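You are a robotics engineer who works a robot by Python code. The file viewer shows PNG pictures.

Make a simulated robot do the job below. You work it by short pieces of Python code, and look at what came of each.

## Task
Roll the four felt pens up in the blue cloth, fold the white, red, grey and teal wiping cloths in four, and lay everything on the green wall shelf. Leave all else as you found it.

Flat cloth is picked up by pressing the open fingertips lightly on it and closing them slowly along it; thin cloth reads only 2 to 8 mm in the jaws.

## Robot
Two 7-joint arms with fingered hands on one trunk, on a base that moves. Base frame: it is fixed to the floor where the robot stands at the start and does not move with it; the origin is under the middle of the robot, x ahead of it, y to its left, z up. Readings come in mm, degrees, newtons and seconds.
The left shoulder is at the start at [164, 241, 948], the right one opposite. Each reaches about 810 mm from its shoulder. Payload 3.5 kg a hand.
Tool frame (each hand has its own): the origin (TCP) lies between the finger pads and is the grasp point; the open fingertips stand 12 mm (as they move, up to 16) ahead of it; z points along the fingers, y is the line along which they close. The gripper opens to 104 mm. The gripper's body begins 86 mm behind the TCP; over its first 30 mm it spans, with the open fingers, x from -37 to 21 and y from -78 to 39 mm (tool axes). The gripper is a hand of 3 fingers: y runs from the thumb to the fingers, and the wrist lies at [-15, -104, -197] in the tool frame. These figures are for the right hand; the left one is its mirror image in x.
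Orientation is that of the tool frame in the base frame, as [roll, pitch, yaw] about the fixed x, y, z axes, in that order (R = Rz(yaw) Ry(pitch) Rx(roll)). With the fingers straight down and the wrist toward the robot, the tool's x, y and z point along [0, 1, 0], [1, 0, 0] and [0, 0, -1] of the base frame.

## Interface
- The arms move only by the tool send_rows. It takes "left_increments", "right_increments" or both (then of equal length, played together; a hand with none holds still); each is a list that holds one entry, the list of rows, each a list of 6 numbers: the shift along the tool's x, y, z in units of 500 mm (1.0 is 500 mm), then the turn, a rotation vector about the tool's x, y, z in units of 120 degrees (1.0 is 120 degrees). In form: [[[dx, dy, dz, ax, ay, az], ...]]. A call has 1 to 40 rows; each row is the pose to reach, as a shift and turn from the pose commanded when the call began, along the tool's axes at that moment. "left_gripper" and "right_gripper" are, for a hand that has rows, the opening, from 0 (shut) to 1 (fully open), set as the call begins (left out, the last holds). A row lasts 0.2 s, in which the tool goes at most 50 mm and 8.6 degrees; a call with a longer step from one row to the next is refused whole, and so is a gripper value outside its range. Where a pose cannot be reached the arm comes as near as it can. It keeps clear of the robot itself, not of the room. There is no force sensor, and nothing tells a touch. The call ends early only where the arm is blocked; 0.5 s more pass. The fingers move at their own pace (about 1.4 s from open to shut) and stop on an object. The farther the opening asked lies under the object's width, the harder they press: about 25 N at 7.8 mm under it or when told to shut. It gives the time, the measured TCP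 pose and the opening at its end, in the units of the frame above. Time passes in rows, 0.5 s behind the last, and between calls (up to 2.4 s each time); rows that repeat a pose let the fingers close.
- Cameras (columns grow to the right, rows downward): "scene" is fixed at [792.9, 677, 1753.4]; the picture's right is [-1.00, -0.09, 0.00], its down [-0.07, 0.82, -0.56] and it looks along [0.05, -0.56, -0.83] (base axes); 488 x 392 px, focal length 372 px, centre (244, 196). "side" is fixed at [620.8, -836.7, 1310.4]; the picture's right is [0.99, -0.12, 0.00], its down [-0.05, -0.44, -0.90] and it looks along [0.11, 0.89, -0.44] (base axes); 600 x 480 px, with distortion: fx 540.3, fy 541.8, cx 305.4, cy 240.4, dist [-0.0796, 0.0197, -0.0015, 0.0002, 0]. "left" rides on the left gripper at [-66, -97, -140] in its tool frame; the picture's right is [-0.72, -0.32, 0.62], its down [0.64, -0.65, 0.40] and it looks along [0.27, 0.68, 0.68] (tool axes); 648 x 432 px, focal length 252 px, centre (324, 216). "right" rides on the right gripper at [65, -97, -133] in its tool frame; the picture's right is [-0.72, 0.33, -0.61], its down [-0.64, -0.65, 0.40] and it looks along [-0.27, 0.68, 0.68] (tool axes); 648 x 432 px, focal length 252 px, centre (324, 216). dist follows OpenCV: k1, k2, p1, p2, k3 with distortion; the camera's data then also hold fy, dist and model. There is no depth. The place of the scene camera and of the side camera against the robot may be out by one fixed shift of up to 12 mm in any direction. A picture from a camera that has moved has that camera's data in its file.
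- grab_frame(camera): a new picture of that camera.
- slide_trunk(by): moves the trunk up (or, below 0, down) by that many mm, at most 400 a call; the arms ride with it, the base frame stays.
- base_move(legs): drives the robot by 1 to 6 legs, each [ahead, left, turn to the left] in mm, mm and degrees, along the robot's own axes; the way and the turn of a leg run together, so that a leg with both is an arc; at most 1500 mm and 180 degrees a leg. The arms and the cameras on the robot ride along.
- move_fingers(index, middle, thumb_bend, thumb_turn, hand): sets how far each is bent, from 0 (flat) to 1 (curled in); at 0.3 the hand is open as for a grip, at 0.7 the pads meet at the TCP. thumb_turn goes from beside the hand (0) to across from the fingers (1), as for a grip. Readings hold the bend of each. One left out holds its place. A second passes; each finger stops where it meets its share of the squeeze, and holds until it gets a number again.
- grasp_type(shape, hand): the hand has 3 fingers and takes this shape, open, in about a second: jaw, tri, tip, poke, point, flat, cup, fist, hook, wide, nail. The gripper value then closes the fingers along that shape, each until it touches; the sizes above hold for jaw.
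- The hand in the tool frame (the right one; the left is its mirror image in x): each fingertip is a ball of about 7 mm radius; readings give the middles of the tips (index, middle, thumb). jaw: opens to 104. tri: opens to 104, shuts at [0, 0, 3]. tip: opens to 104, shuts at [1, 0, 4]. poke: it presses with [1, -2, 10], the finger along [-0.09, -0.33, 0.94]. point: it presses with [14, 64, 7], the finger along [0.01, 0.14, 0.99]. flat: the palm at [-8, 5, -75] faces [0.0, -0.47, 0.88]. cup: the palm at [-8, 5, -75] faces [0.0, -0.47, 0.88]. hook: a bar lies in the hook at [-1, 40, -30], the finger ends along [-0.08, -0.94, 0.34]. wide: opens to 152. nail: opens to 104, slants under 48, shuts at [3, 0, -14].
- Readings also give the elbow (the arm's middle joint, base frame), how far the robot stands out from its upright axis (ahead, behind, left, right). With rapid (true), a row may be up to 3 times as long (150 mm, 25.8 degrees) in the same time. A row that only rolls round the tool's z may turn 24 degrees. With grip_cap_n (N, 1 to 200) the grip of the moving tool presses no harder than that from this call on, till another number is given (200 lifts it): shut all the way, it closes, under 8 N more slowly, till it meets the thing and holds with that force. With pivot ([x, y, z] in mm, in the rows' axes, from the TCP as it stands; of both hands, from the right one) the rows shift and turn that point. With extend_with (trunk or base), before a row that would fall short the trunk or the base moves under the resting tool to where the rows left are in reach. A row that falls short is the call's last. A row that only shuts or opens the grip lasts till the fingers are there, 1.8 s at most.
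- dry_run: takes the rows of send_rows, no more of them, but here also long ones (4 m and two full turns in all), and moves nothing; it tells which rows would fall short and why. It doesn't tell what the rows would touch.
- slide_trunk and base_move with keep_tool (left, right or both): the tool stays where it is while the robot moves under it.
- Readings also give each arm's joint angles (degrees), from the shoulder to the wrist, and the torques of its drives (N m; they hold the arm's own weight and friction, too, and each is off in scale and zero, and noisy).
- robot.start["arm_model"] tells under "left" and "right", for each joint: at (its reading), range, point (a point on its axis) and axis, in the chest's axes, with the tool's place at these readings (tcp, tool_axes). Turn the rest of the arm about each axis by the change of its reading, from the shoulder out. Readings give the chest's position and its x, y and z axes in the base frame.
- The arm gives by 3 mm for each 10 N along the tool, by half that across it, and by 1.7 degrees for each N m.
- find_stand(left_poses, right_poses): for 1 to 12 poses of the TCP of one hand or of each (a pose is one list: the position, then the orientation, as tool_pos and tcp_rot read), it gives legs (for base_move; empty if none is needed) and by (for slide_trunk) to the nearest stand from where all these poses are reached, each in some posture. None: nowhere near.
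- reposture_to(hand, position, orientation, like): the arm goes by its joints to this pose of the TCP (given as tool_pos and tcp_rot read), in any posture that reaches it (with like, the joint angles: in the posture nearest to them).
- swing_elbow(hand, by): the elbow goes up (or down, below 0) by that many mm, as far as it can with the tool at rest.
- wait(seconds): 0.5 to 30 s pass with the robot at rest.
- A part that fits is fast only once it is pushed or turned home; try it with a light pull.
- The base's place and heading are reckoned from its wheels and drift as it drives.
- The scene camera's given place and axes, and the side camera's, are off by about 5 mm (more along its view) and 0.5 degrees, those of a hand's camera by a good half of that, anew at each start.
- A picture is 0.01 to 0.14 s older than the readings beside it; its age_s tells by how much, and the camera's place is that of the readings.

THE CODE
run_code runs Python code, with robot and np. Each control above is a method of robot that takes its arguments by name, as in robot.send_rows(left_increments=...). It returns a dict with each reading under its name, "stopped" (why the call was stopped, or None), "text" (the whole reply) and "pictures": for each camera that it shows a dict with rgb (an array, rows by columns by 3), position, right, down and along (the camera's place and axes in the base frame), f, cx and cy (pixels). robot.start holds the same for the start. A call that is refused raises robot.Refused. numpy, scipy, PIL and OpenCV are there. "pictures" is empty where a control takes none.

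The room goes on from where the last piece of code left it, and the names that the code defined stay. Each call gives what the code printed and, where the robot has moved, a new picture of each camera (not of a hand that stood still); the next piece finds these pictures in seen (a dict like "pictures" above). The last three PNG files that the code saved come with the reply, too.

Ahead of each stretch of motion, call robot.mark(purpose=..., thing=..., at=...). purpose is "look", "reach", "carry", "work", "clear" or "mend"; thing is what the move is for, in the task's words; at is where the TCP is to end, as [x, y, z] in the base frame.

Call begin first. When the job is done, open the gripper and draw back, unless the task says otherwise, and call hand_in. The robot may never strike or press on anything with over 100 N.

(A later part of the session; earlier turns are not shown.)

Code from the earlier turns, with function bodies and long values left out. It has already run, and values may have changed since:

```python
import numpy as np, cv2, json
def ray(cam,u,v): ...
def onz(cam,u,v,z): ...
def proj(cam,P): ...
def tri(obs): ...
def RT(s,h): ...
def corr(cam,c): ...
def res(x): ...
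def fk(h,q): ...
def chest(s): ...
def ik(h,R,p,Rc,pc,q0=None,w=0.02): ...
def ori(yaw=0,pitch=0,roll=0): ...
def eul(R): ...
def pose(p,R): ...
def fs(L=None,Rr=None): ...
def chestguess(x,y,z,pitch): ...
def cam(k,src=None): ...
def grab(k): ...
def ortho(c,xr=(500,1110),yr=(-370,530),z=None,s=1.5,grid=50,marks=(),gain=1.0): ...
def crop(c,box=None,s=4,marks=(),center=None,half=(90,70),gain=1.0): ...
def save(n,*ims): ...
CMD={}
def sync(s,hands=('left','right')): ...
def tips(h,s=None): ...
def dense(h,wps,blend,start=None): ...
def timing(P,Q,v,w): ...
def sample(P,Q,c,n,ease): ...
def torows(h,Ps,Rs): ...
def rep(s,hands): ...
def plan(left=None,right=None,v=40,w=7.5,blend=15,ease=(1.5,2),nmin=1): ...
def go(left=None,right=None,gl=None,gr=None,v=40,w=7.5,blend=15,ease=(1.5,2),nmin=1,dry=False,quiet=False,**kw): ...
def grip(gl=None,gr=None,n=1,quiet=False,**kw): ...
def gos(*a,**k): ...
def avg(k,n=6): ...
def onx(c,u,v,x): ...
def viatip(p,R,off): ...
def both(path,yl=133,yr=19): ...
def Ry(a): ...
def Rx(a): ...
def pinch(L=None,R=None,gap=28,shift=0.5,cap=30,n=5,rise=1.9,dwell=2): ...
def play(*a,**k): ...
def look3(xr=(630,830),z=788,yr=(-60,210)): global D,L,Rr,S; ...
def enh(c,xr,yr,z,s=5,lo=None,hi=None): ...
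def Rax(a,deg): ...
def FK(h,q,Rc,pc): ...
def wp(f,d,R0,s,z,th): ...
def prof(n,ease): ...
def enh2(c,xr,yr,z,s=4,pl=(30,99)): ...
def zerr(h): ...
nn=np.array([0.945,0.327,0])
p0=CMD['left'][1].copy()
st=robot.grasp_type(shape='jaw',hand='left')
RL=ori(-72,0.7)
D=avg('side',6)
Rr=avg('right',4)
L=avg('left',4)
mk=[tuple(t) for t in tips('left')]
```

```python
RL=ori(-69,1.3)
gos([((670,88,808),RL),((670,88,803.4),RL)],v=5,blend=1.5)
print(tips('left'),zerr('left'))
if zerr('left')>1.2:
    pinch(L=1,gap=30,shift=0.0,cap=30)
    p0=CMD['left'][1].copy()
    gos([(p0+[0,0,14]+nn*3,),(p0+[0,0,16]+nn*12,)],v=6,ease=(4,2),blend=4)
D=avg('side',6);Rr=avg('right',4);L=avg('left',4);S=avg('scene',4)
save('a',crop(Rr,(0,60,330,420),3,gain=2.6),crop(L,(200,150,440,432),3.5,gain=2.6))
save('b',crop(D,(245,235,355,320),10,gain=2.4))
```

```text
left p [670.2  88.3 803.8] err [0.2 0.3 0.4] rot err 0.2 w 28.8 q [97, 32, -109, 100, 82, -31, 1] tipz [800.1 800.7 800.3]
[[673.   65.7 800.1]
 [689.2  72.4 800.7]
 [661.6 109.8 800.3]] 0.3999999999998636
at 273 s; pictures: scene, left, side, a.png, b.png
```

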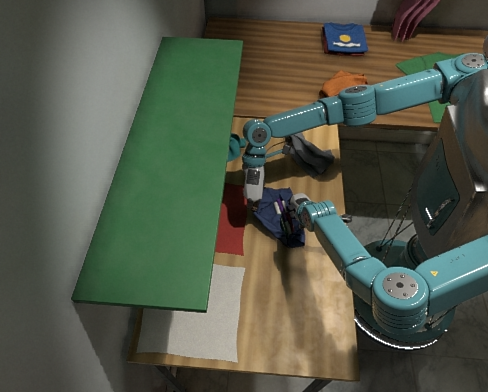

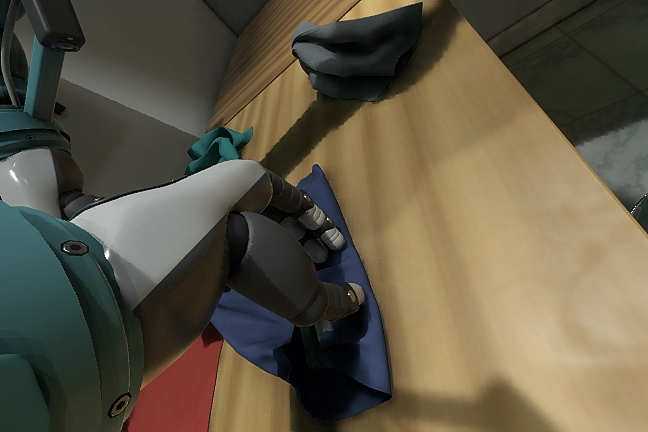

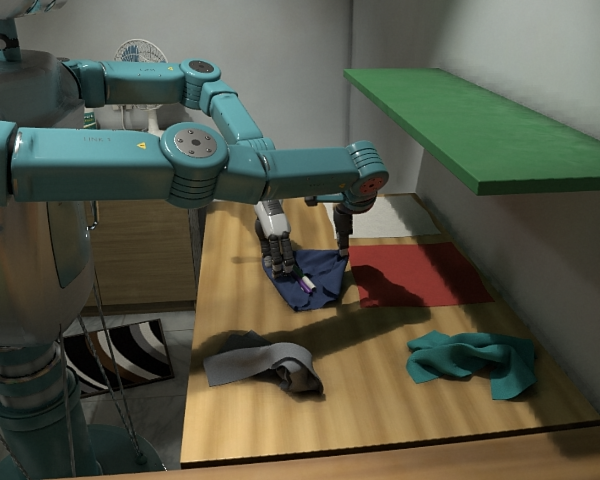

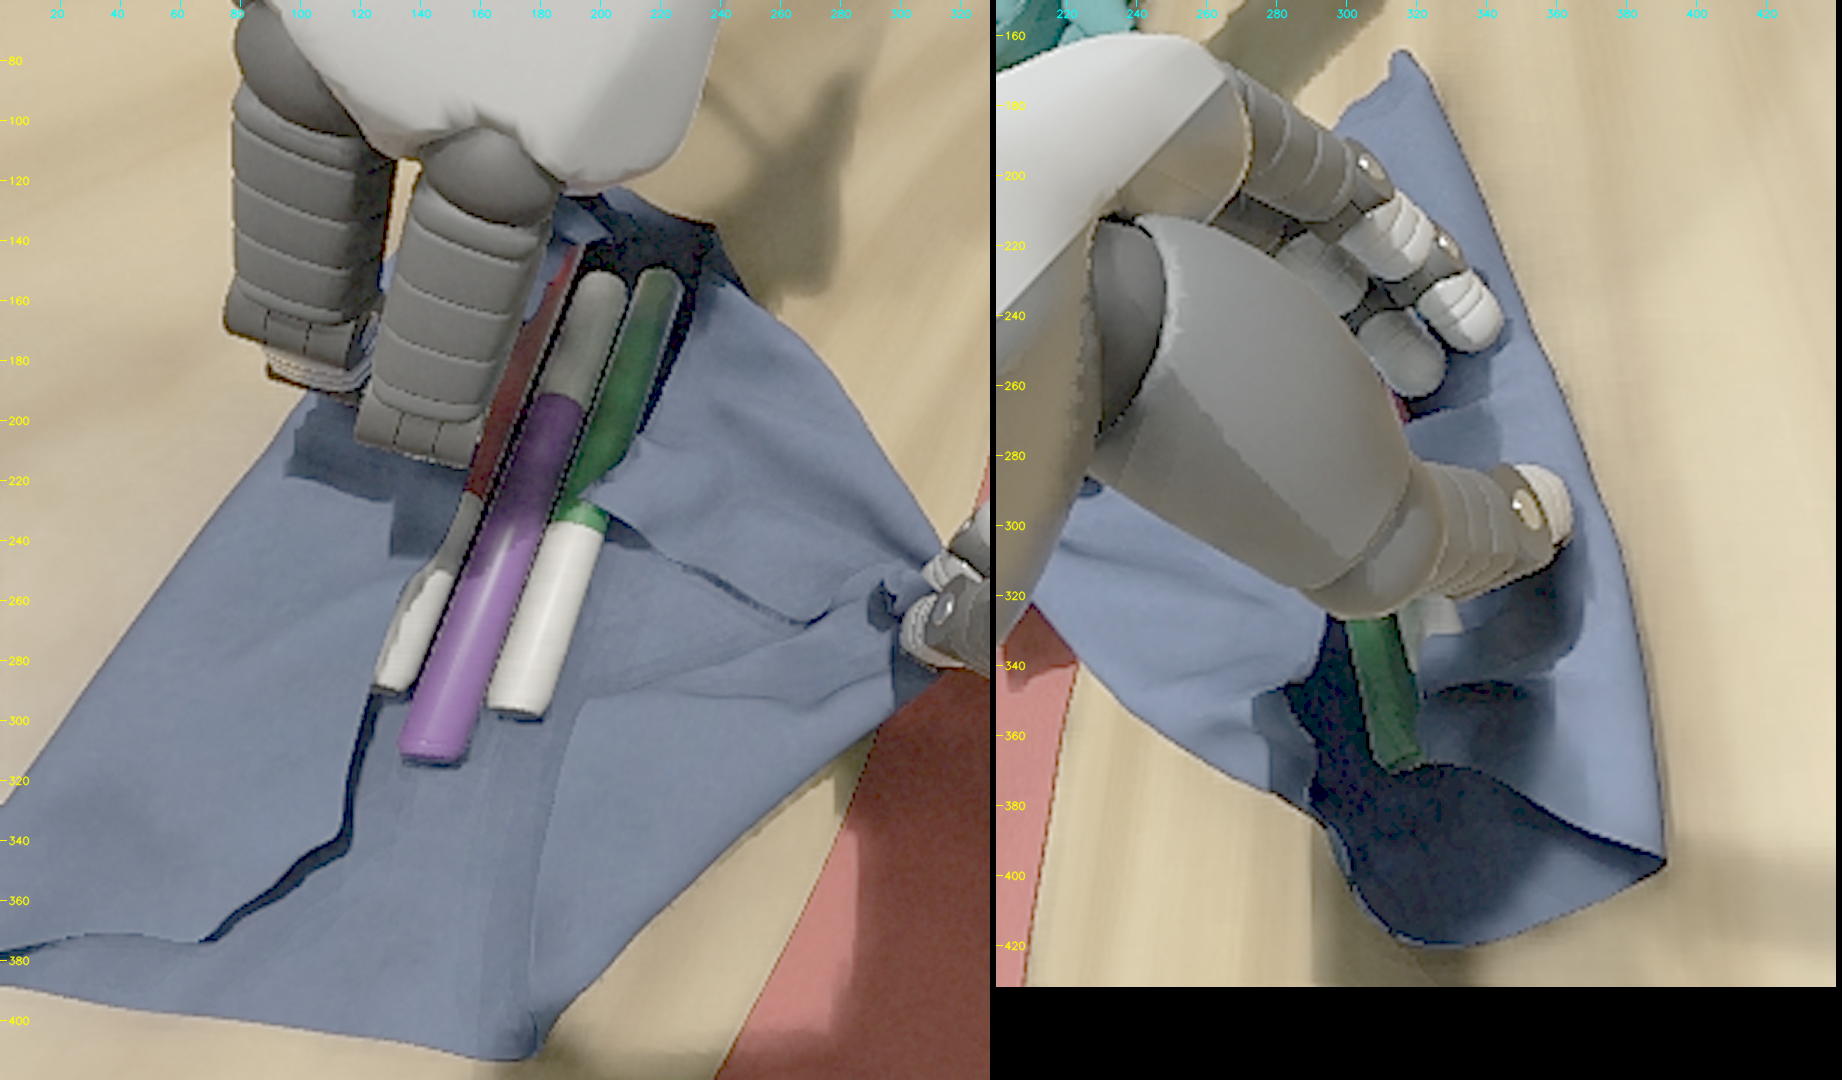

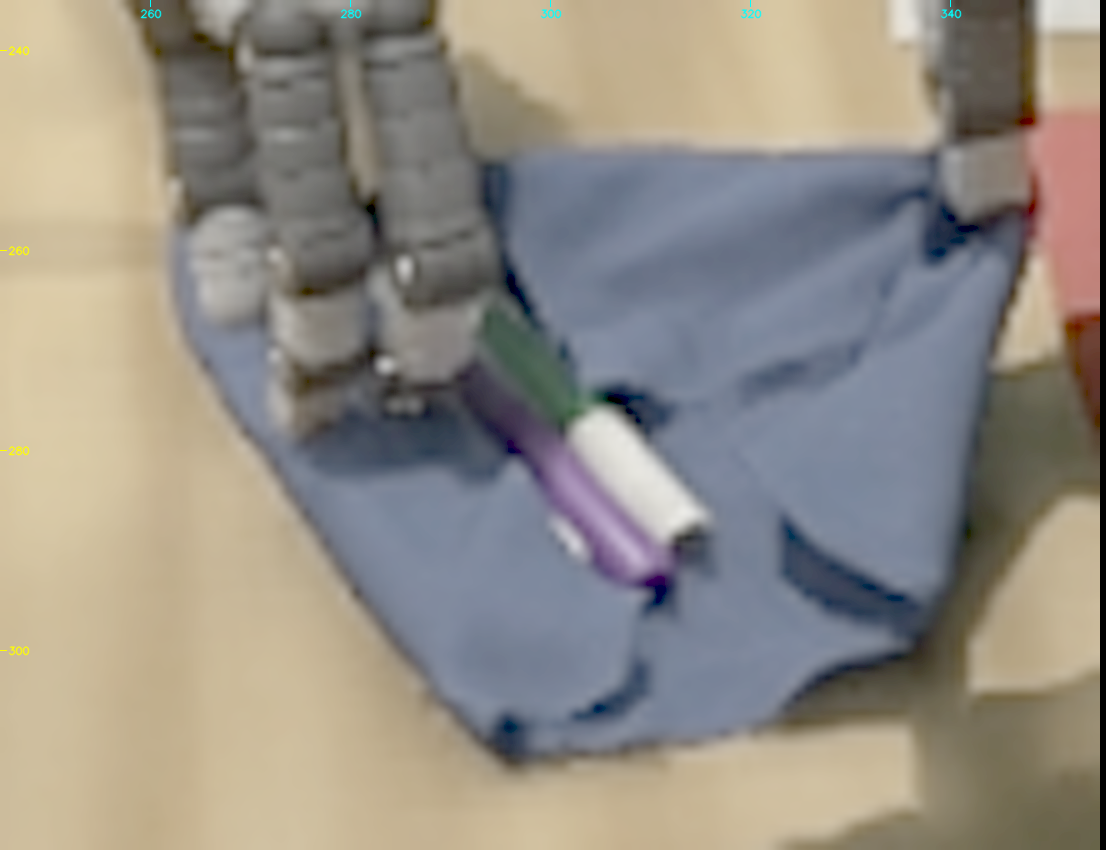

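```python
RL=ori(-70,1.0)
gos([((671,88.3,809),RL),((677,90,809),RL),((677,90,803.6),RL)],v=5,blend=1.5)
print(tips('left'),zerr('left'))
if zerr('left')>1.2:
    pinch(L=1,gap=30,shift=0.0,cap=30)
    p0=CMD['left'][1].copy()
    gos([(p0+[0,0,14]+nn*3,),(p0+[0,0,16]+nn*10,)],v=6,ease=(4,2),blend=4)
D=avg('side',6);Rr=avg('right',4);L=avg('left',4);S=avg('scene',4)
save('a',crop(Rr,(0,60,330,420),3,gain=2.6),crop(L,(200,150,440,432),3.5,gain=2.6))
save('b',crop(D,(245,235,355,320),10,gain=2.4))
```

```text
left p [677.6  90.  805.5] err [0.6 0.  1.9] rot err 0.3 w 30.2 q [96, 32, -108, 98, 86, -32, -4] tipz [801.9 802.5 801.9]
[[680.   67.4 801.9]
 [696.3  73.8 802.5]
 [669.4 111.6 801.9]] 1.8999999999999773
left w 0.0 tips [[-6.2, -2.7, 2.3], [8.9, -1.6, 1.6], [-0.1, -13.3, 2.3]] err [0.  0.2 0.1]
left p [687.1  93.6 821.5] err [0.7 0.3 0. ] rot err 0.2 w 0.0 q [97, 32, -107, 96, 90, -34, -8] tipz [819.3 818.5 818.1]
at 279 s; pictures: scene, left, side, a.png, b.png
```

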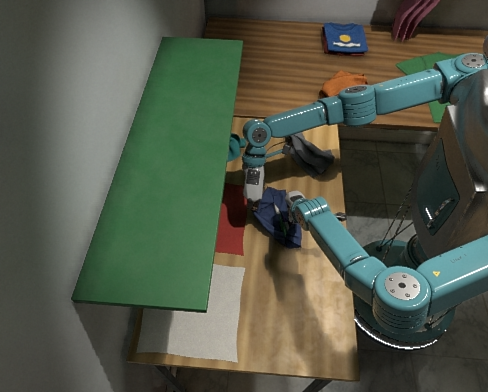

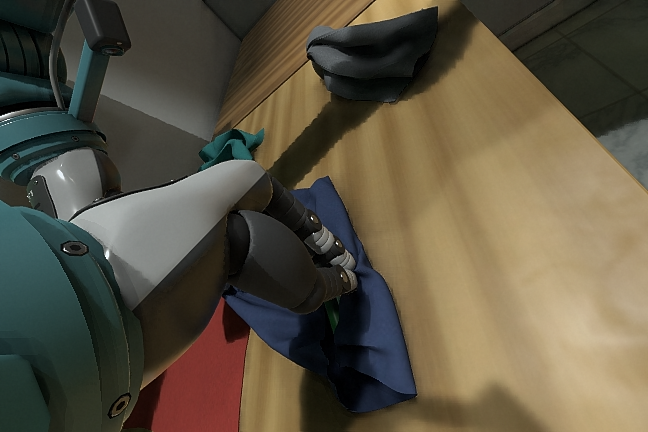

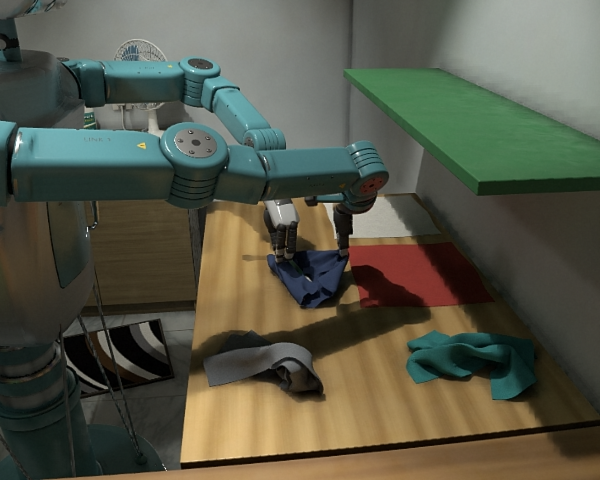

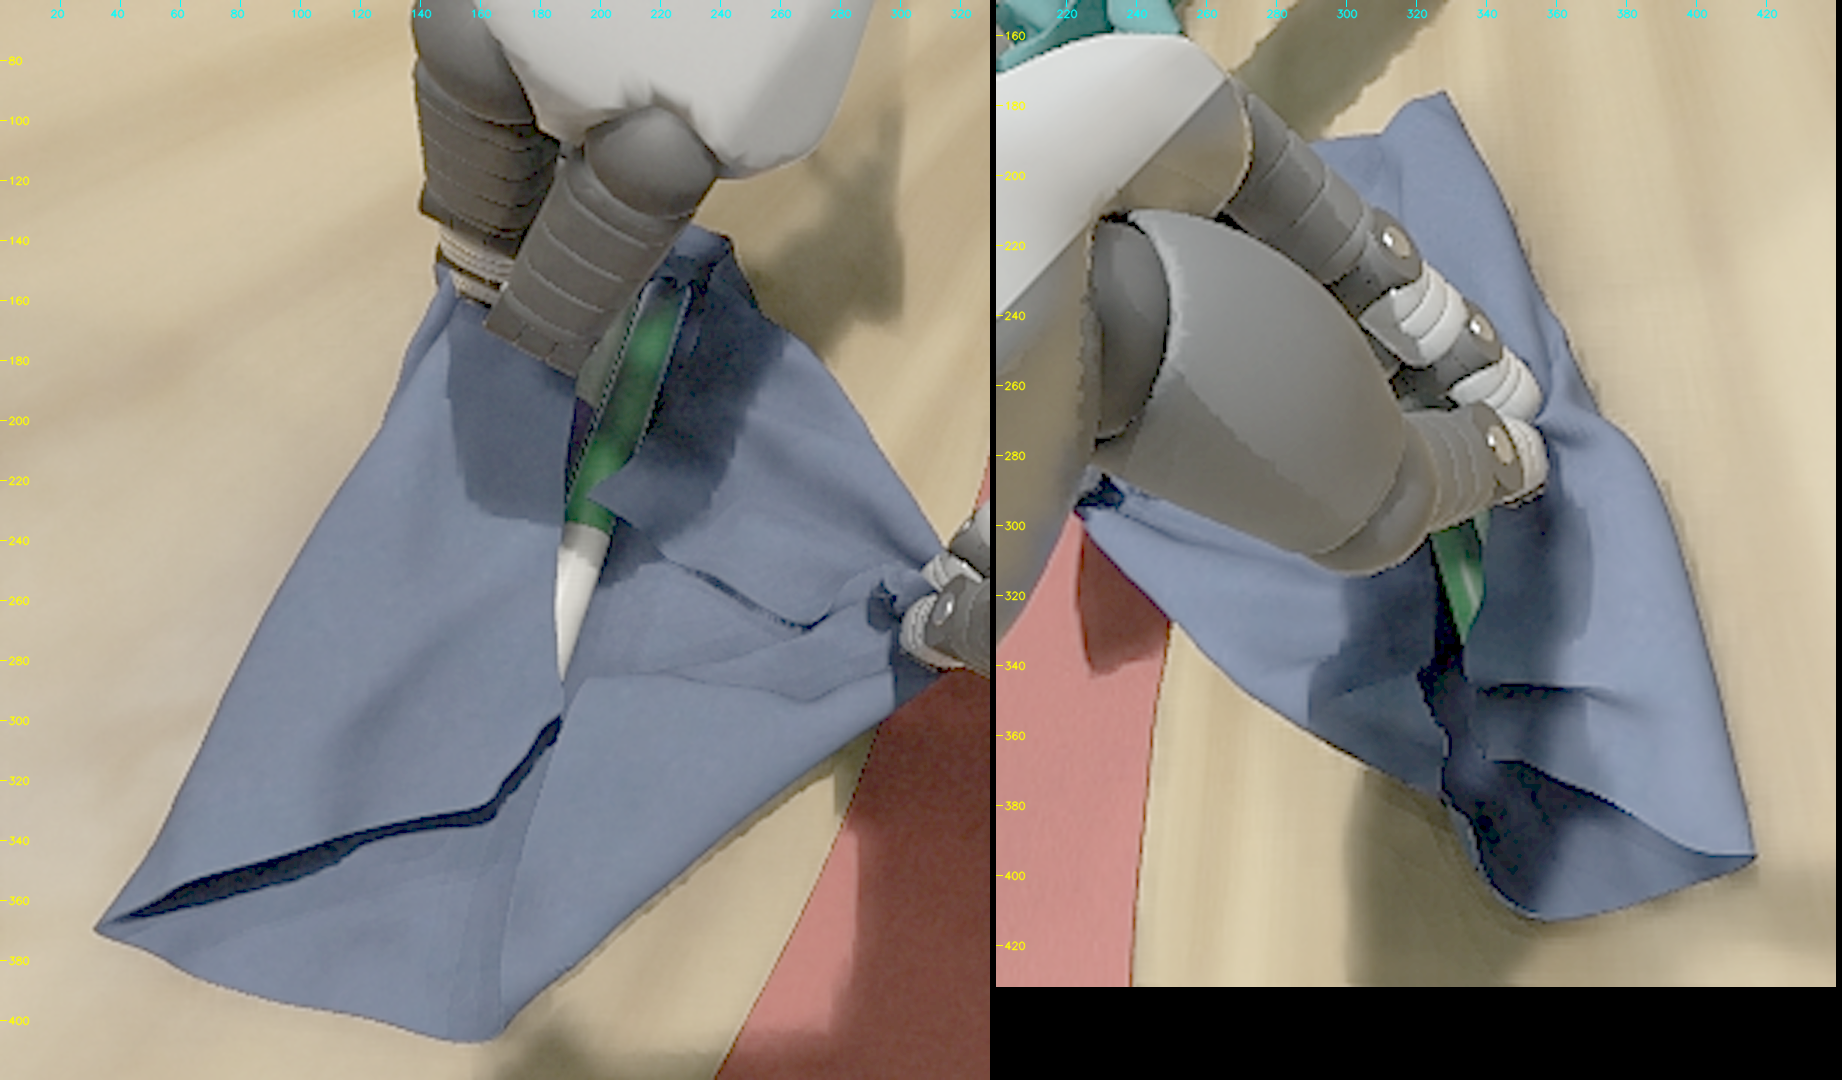

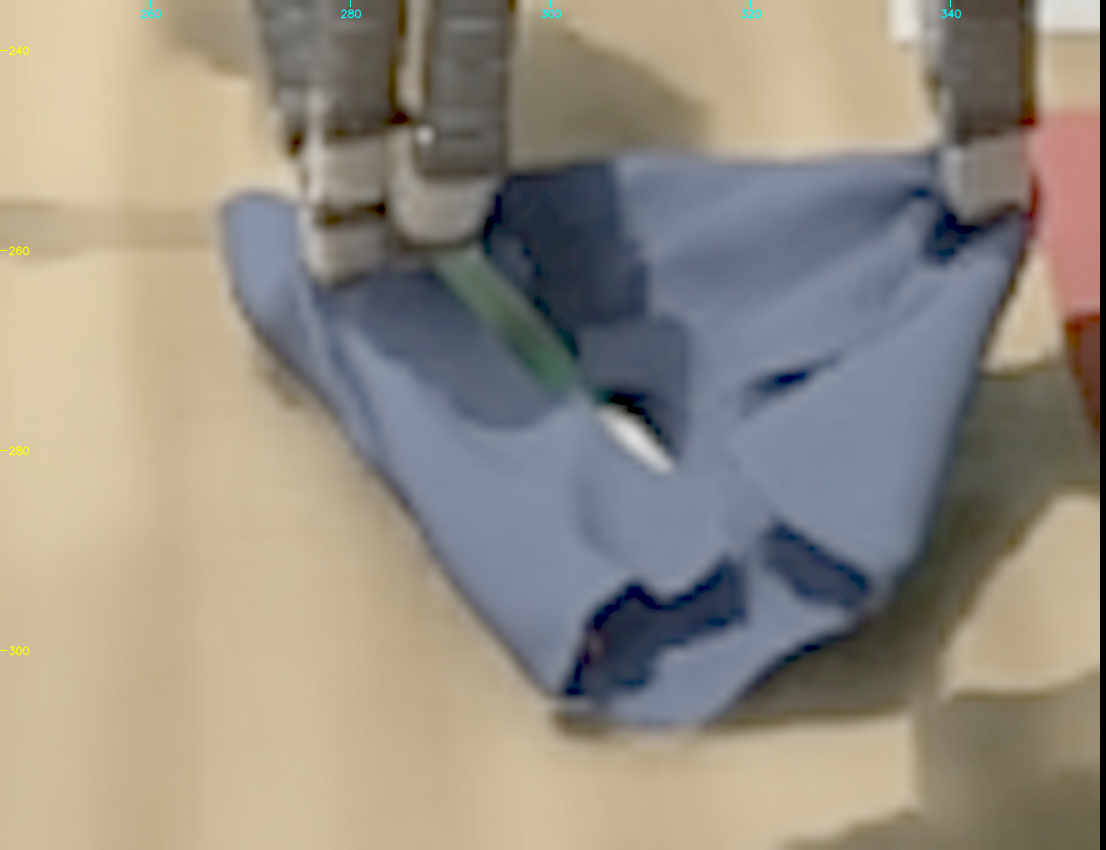

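```python
robot.mark(purpose='work',thing='blue cloth',at=[710,101,809])
p0=CMD['left'][1].copy()
gos([(p0+nn*12+[0,0,-4],),(p0+nn*24+[0,0,-12.5],)],v=8,blend=4)
D=avg('side',6);Rr=avg('right',4);L=avg('left',4);S=avg('scene',4)
save('a',crop(Rr,(0,60,330,420),3,gain=2.6),crop(L,(200,150,440,432),3.5,gain=2.6))
save('b',crop(D,(245,235,355,320),10,gain=2.4))
save('c',ortho(Rr,(630,820),(-50,200),z=789,s=3.2,grid=20,gain=2.4),ortho(L,(630,820),(-50,200),z=789,s=3.2,grid=20,gain=2.4))
```

```text
left p [709.3 101.7 808.4] err [ 0.2  0.6 -0.6] rot err 0.2 w 0.0 q [95, 31, -106, 89, 96, -34, -17] tipz [806.2 805.4 805. ]
at 281 s; pictures: scene, left, side, a.png, b.png, c.png
```

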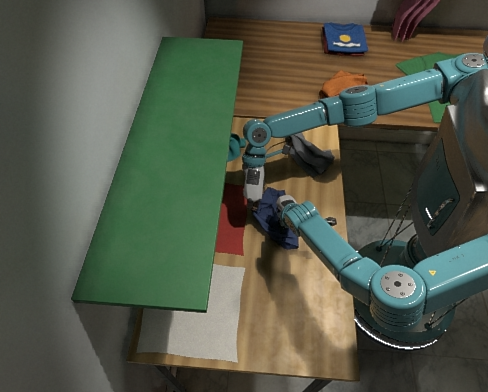

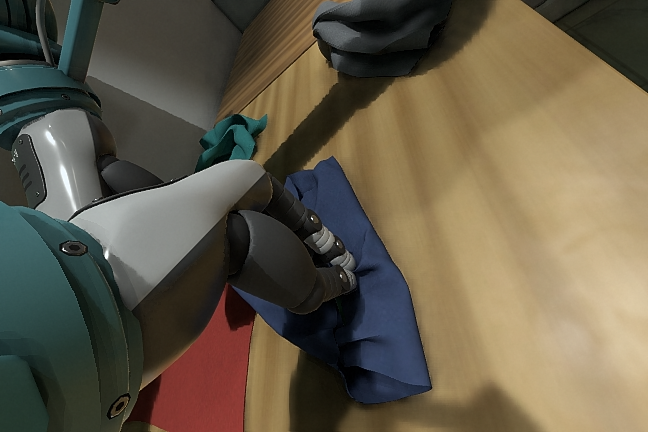

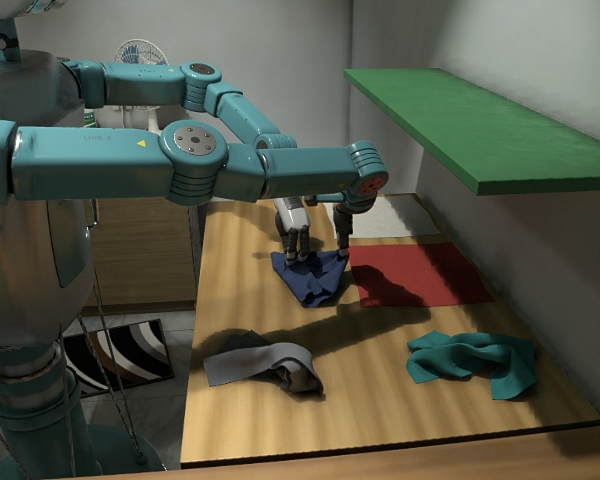

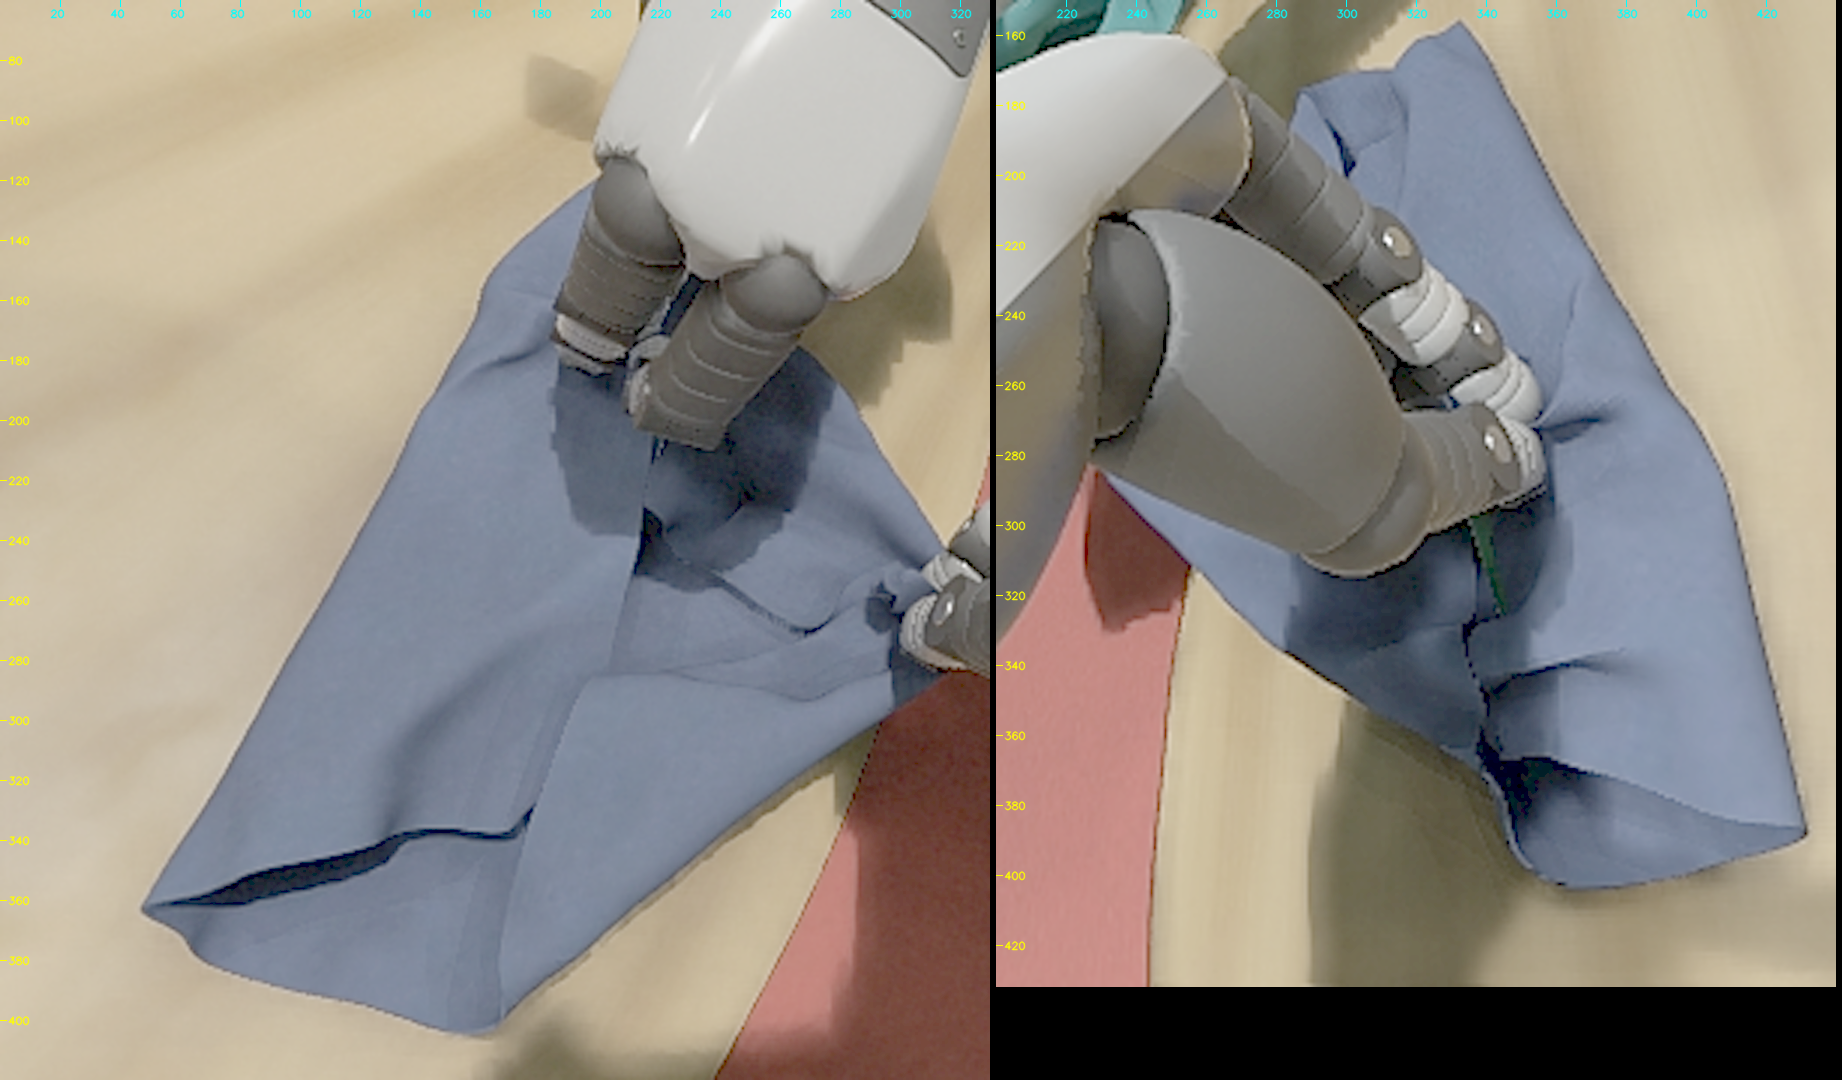

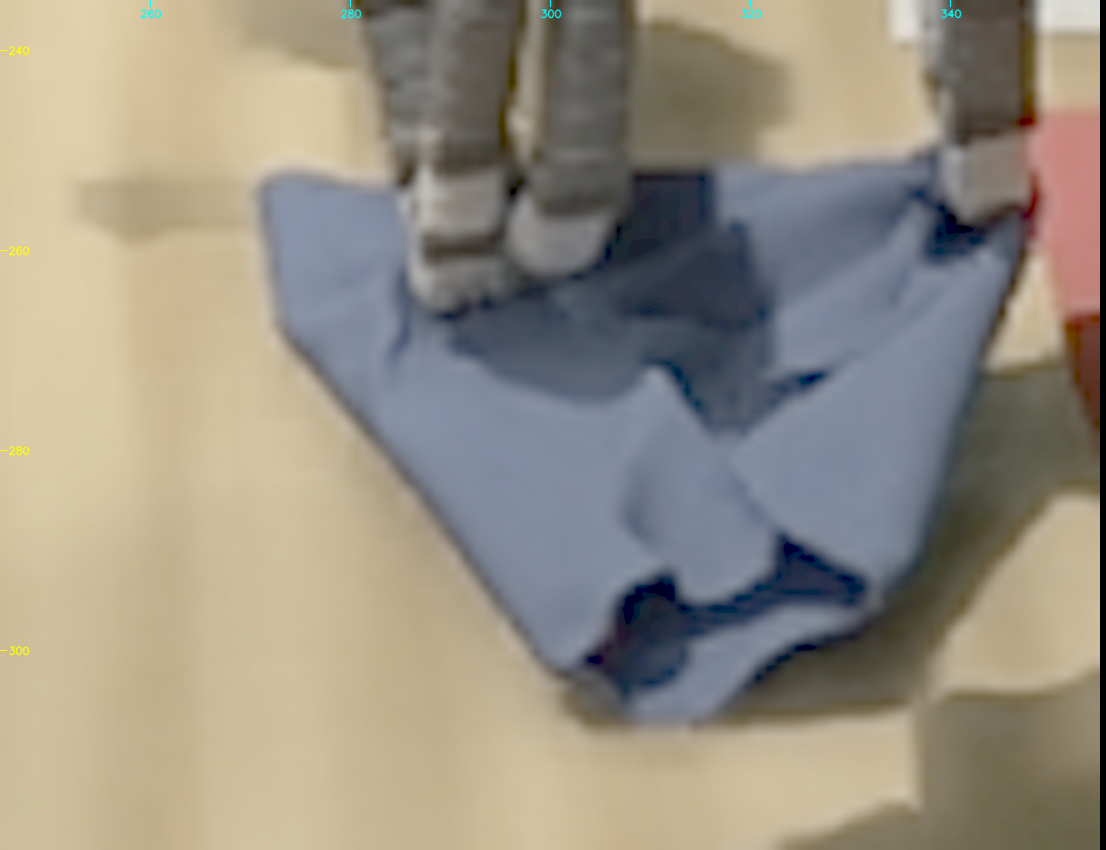

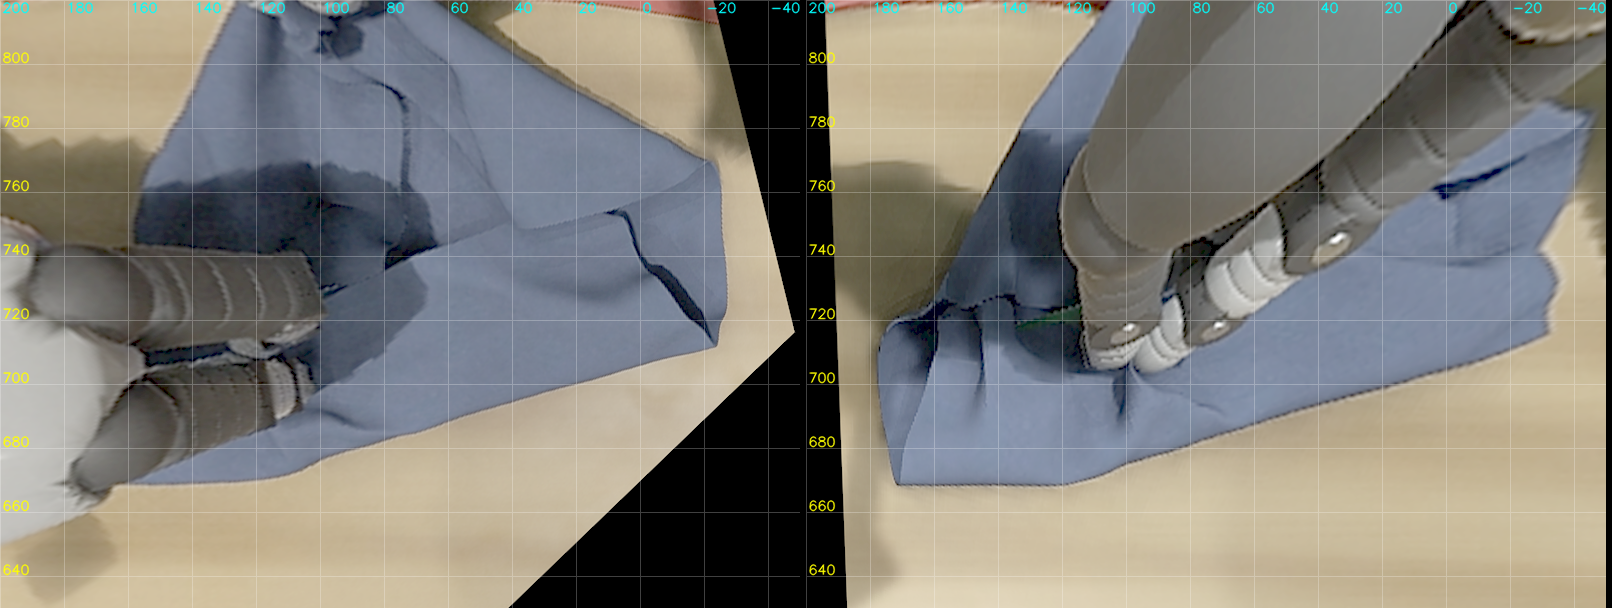

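```python
robot.mark(purpose='clear',thing='blue cloth',at=[690,250,860])
grip(gl=28)
gos([((709,103,826),RL),((690,250,860),ori(-75))],v=30)
robot.mark(purpose='work',thing='blue cloth',at=[745,62,868])
nn=np.array([0.958,0.286,0]); ax=np.array([-0.286,0.958,0])
RR=CMD['right'][0]
gos(None,[((778,72,860),Rax(ax,-8)@RR),((748,66,869),Rax(ax,-16)@RR)],v=14,blend=8)
D=avg('side',6);Rr=avg('right',4);L=avg('left',4);S=avg('scene',4)
save('a',crop(Rr,(100,100,400,420),3,gain=2.6),crop(L,(260,60,460,260),5,gain=2.6))
save('b',crop(D,(245,225,355,320),10,gain=2.4))
```

```text
left p [709.4 101.7 808.7] err [ 0.3  0.6 -0.3] rot err 0.2 w 30.2 q [95, 31, -106, 89, 96, -34, -17] tipz [806.2 805.6 805.6]
left p [690.3 250.7 860.7] err [0.3 0.7 0.7] rot err 0.4 w 29.4 q [98, 54, -99, 96, 112, -49, -44] tipz [857.8 858.3 858.1]
right p [747.9  65.6 868.8] err [-0.1 -0.4 -0.2] rot err 0.4 w 0.0 q [82, 22, -76, 83, 81, -50, -35] tipz [864.4 926.3 864.4]
at 286 s; pictures: scene, right, left, side, a.png, b.png
```

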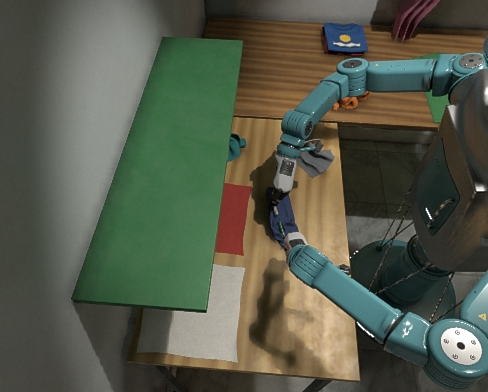

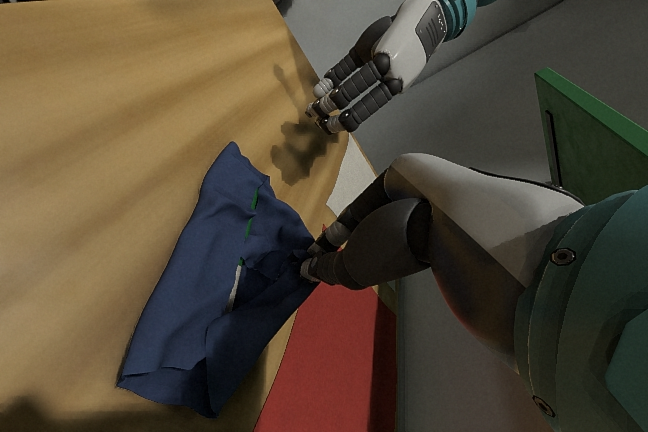

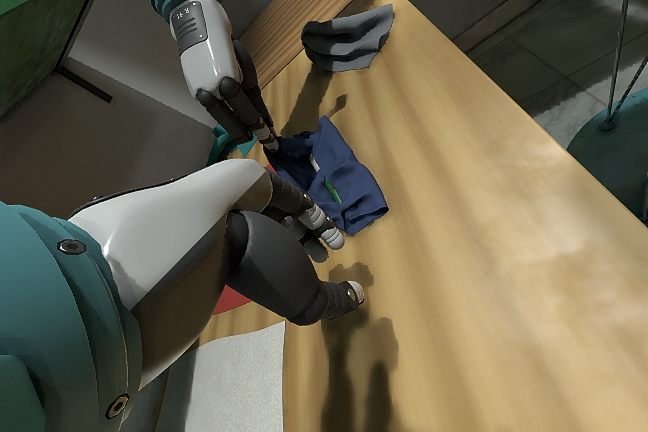

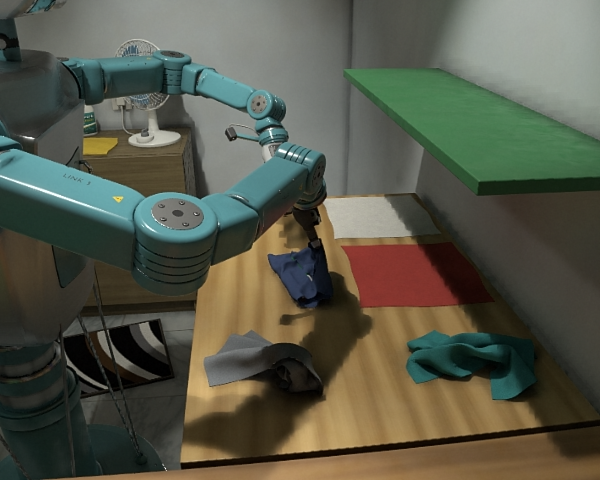

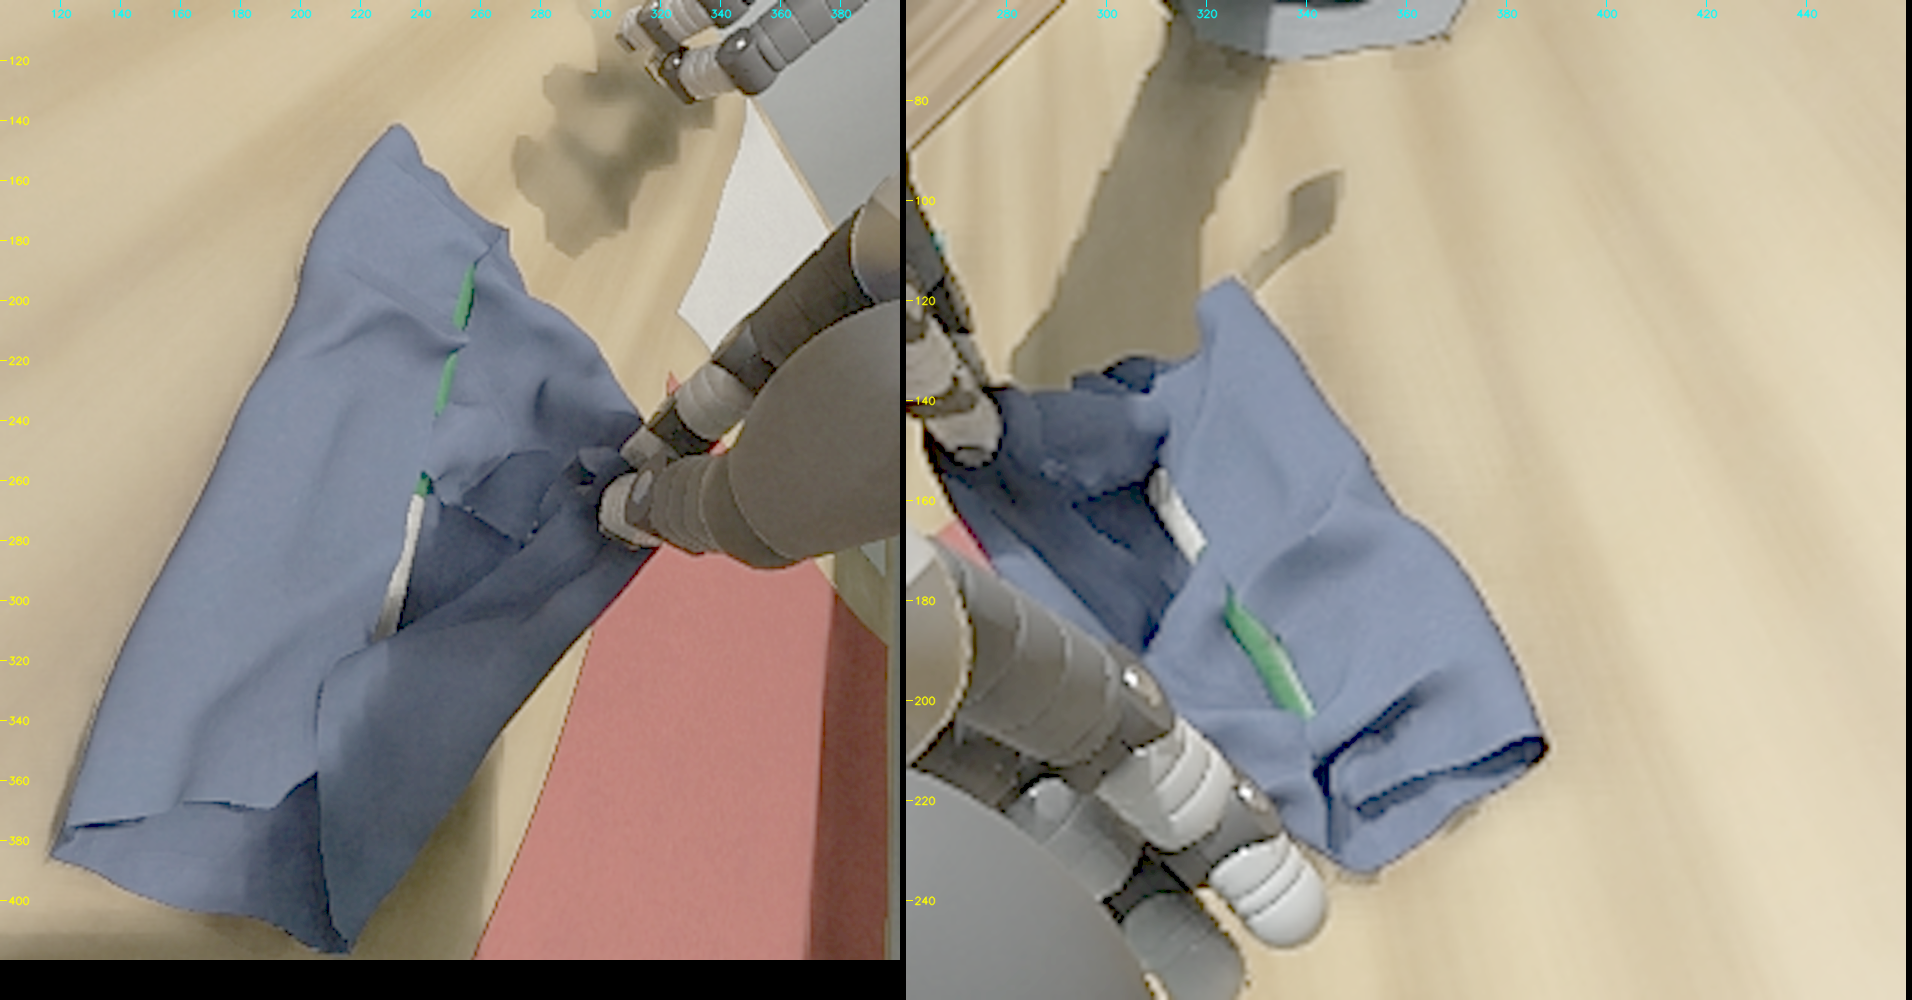

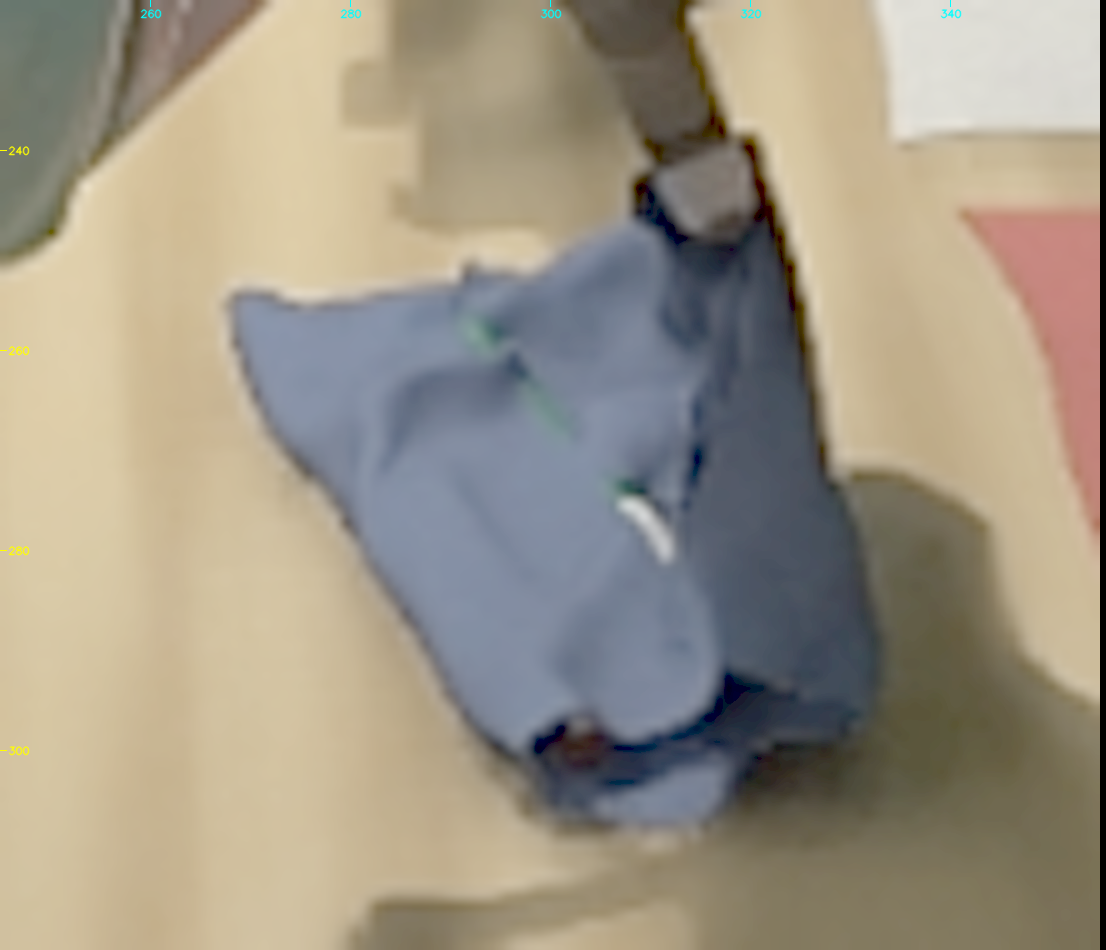

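```python
import inspect
print(CMD)
print({k:v for k,v in st.items() if k not in ('pictures','text')})
S=avg('scene',3); D=avg('side',3); Rr=grab('right'); L=grab('left')
save('a',crop(S,(200,120,360,260),5),crop(D,(220,180,420,340),4))
save('b',Rr['rgb'],L['rgb'])
```

```text
{'left': (array([[ 1. ,  0.3, -0. ],
       [ 0.3, -1. ,  0. ],
       [-0. , -0. , -1. ]]), array([690., 250., 860.])), 'right': (array([[-1. ,  0.1,  0.3],
       [ 0.1,  1. ,  0.1],
       [-0.3,  0.1, -1. ]]), array([748.,  66., 869.]))}
{'stopped': None, 'time': 285.8, 'left_tool_pos': [690.0, 250.4, 860.6], 'left_tcp_rot': [-179.7, 0.2, 15.3], 'left_gripper_width': 29.4, 'left_shape': 'jaw', 'left_bend': [0.6, 0.6, 0.59, 1.0], 'left_fingertips': [[-6.8, 20.4, 2.9], [9.8, 21.3, 2.3], [0.1, -22.9, 2.7]], 'left_joint angles': [97.6, 54.2, -99.0, 96.2, 111.8, -49.2, -43.8], 'left_joint torques': [12.99, 0.32, 7.1, -0.05, 0.26, 0.38, 0.02], 'left_elbow': [457.0, 517.0, 1115.0], 'right_tool_pos': [747.9, 65.6, 868.8], 'right_tcp_rot': [174.1, 14.5, 174.4], 'right_gripper_width': 0.0, 'right_shape': 'tip', 'right_bend': [0.69, 1.0, 0.7, 1.0], 'right_fingertips': [[2.3, 4.6, 4.4], [-8.8, -2.8, -57.7], [-0.5, -7.6, 3.9]], 'right_joint angles': [81.9, 22.0, -76.4, 83.3, 81.3, -49.9, -34.6], 'right_joint torques': [13.41, 0.09, 7.01, 2.12, 0.32, 0.54, -0.05], 'right_elbow': [536.0, -279.0, 1043.0], "right joints allow a turn about the tool's z of": [140.0, -70.0], 'trunk travel left (down, up)': [-230.0, 524.0], 'robot x, y, heading': [170.4, 49.4, -0.1], 'stands out': [600.0, 240.0, 540.0, 400.0], 'chest position': [239.6, 48.3, 1135.3], 'chest axes': [[0.9816, 0.0014, -0.191], [-0.0015, 1.0, 0.0001], [0.191, 0.0002, 0.9816]]}
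at 289 s; pictures: a.png, b.png
```

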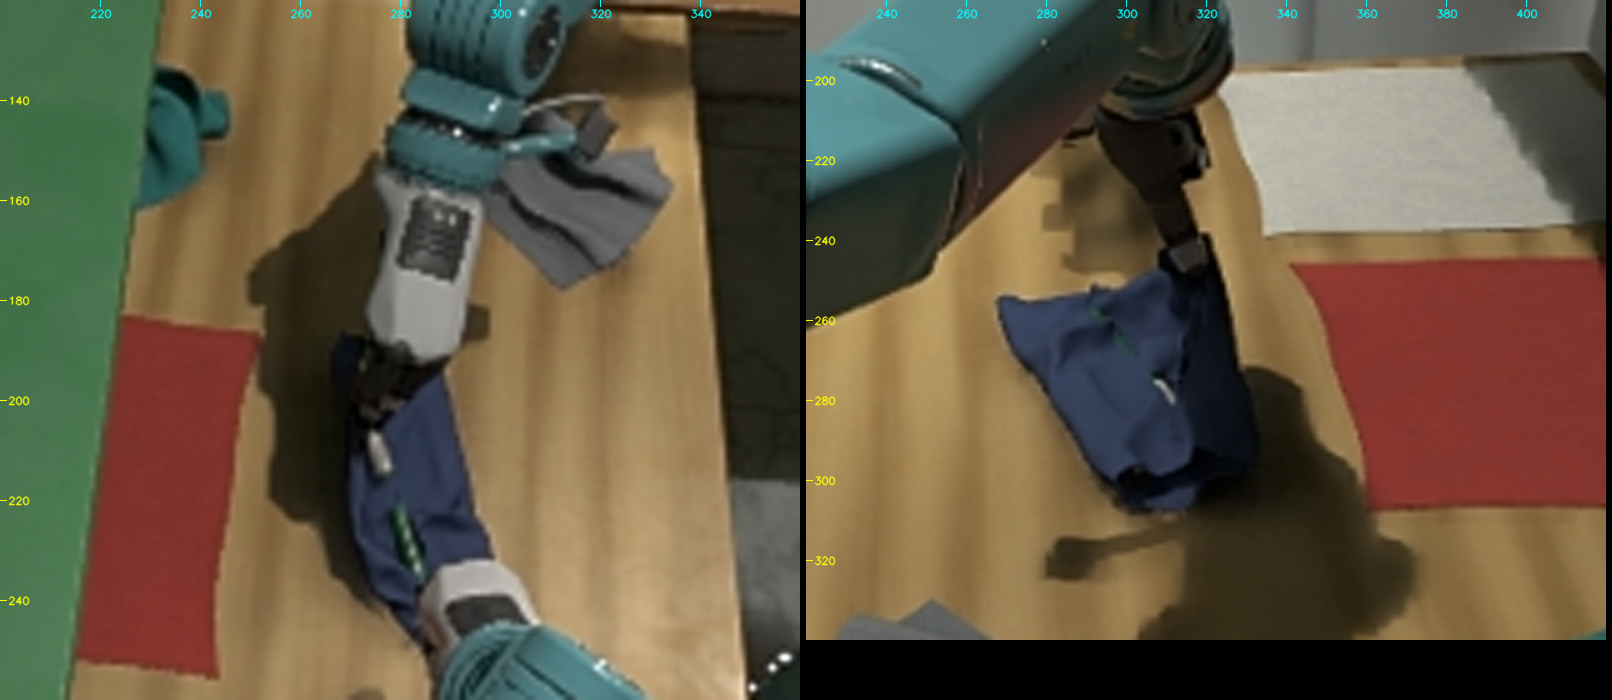

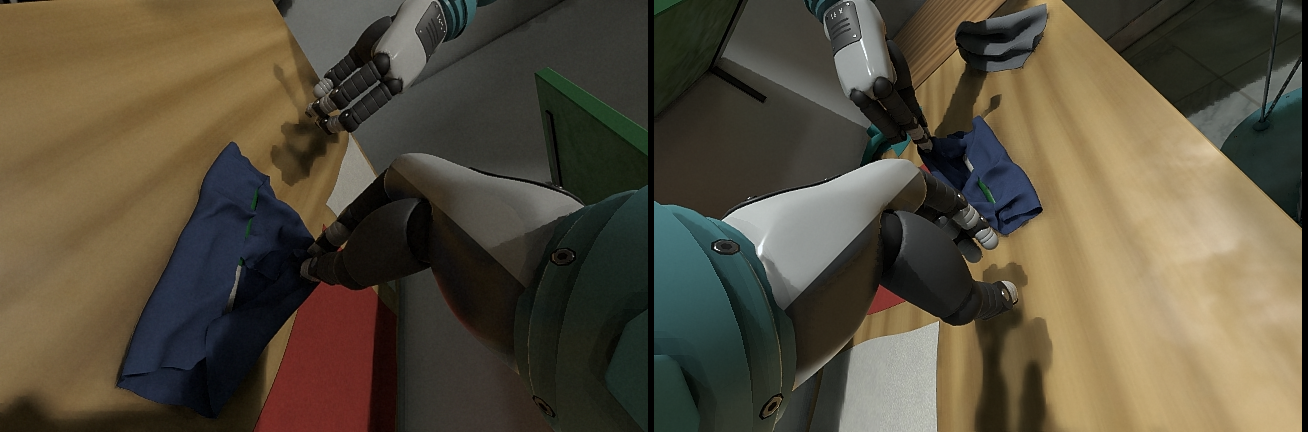

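```python
ax=np.array([-0.286,0.958,0]);nn=np.array([0.958,0.286,0])
robot.mark(purpose='work',thing='blue cloth',at=[675,40,806])
gos(None,[((718,54,860),Rax(ax,-24)@RR),((690,45,833),Rax(ax,-32)@RR),((677,41,812),Rax(ax,-38)@RR)],v=14,w=4,blend=20,ease=(2,2))
look3()
save('c',Rr['rgb'],L['rgb'])
```

```text
right p [676.7  41.3 811.7] err [-0.3  0.3 -0.3] rot err 0.3 w 0.0 q [59, 37, -75, 112, 33, -33, -16] tipz [808.  861.6 807.2]
at 291 s; pictures: scene, right, side, a.png, b.png, c.png
```

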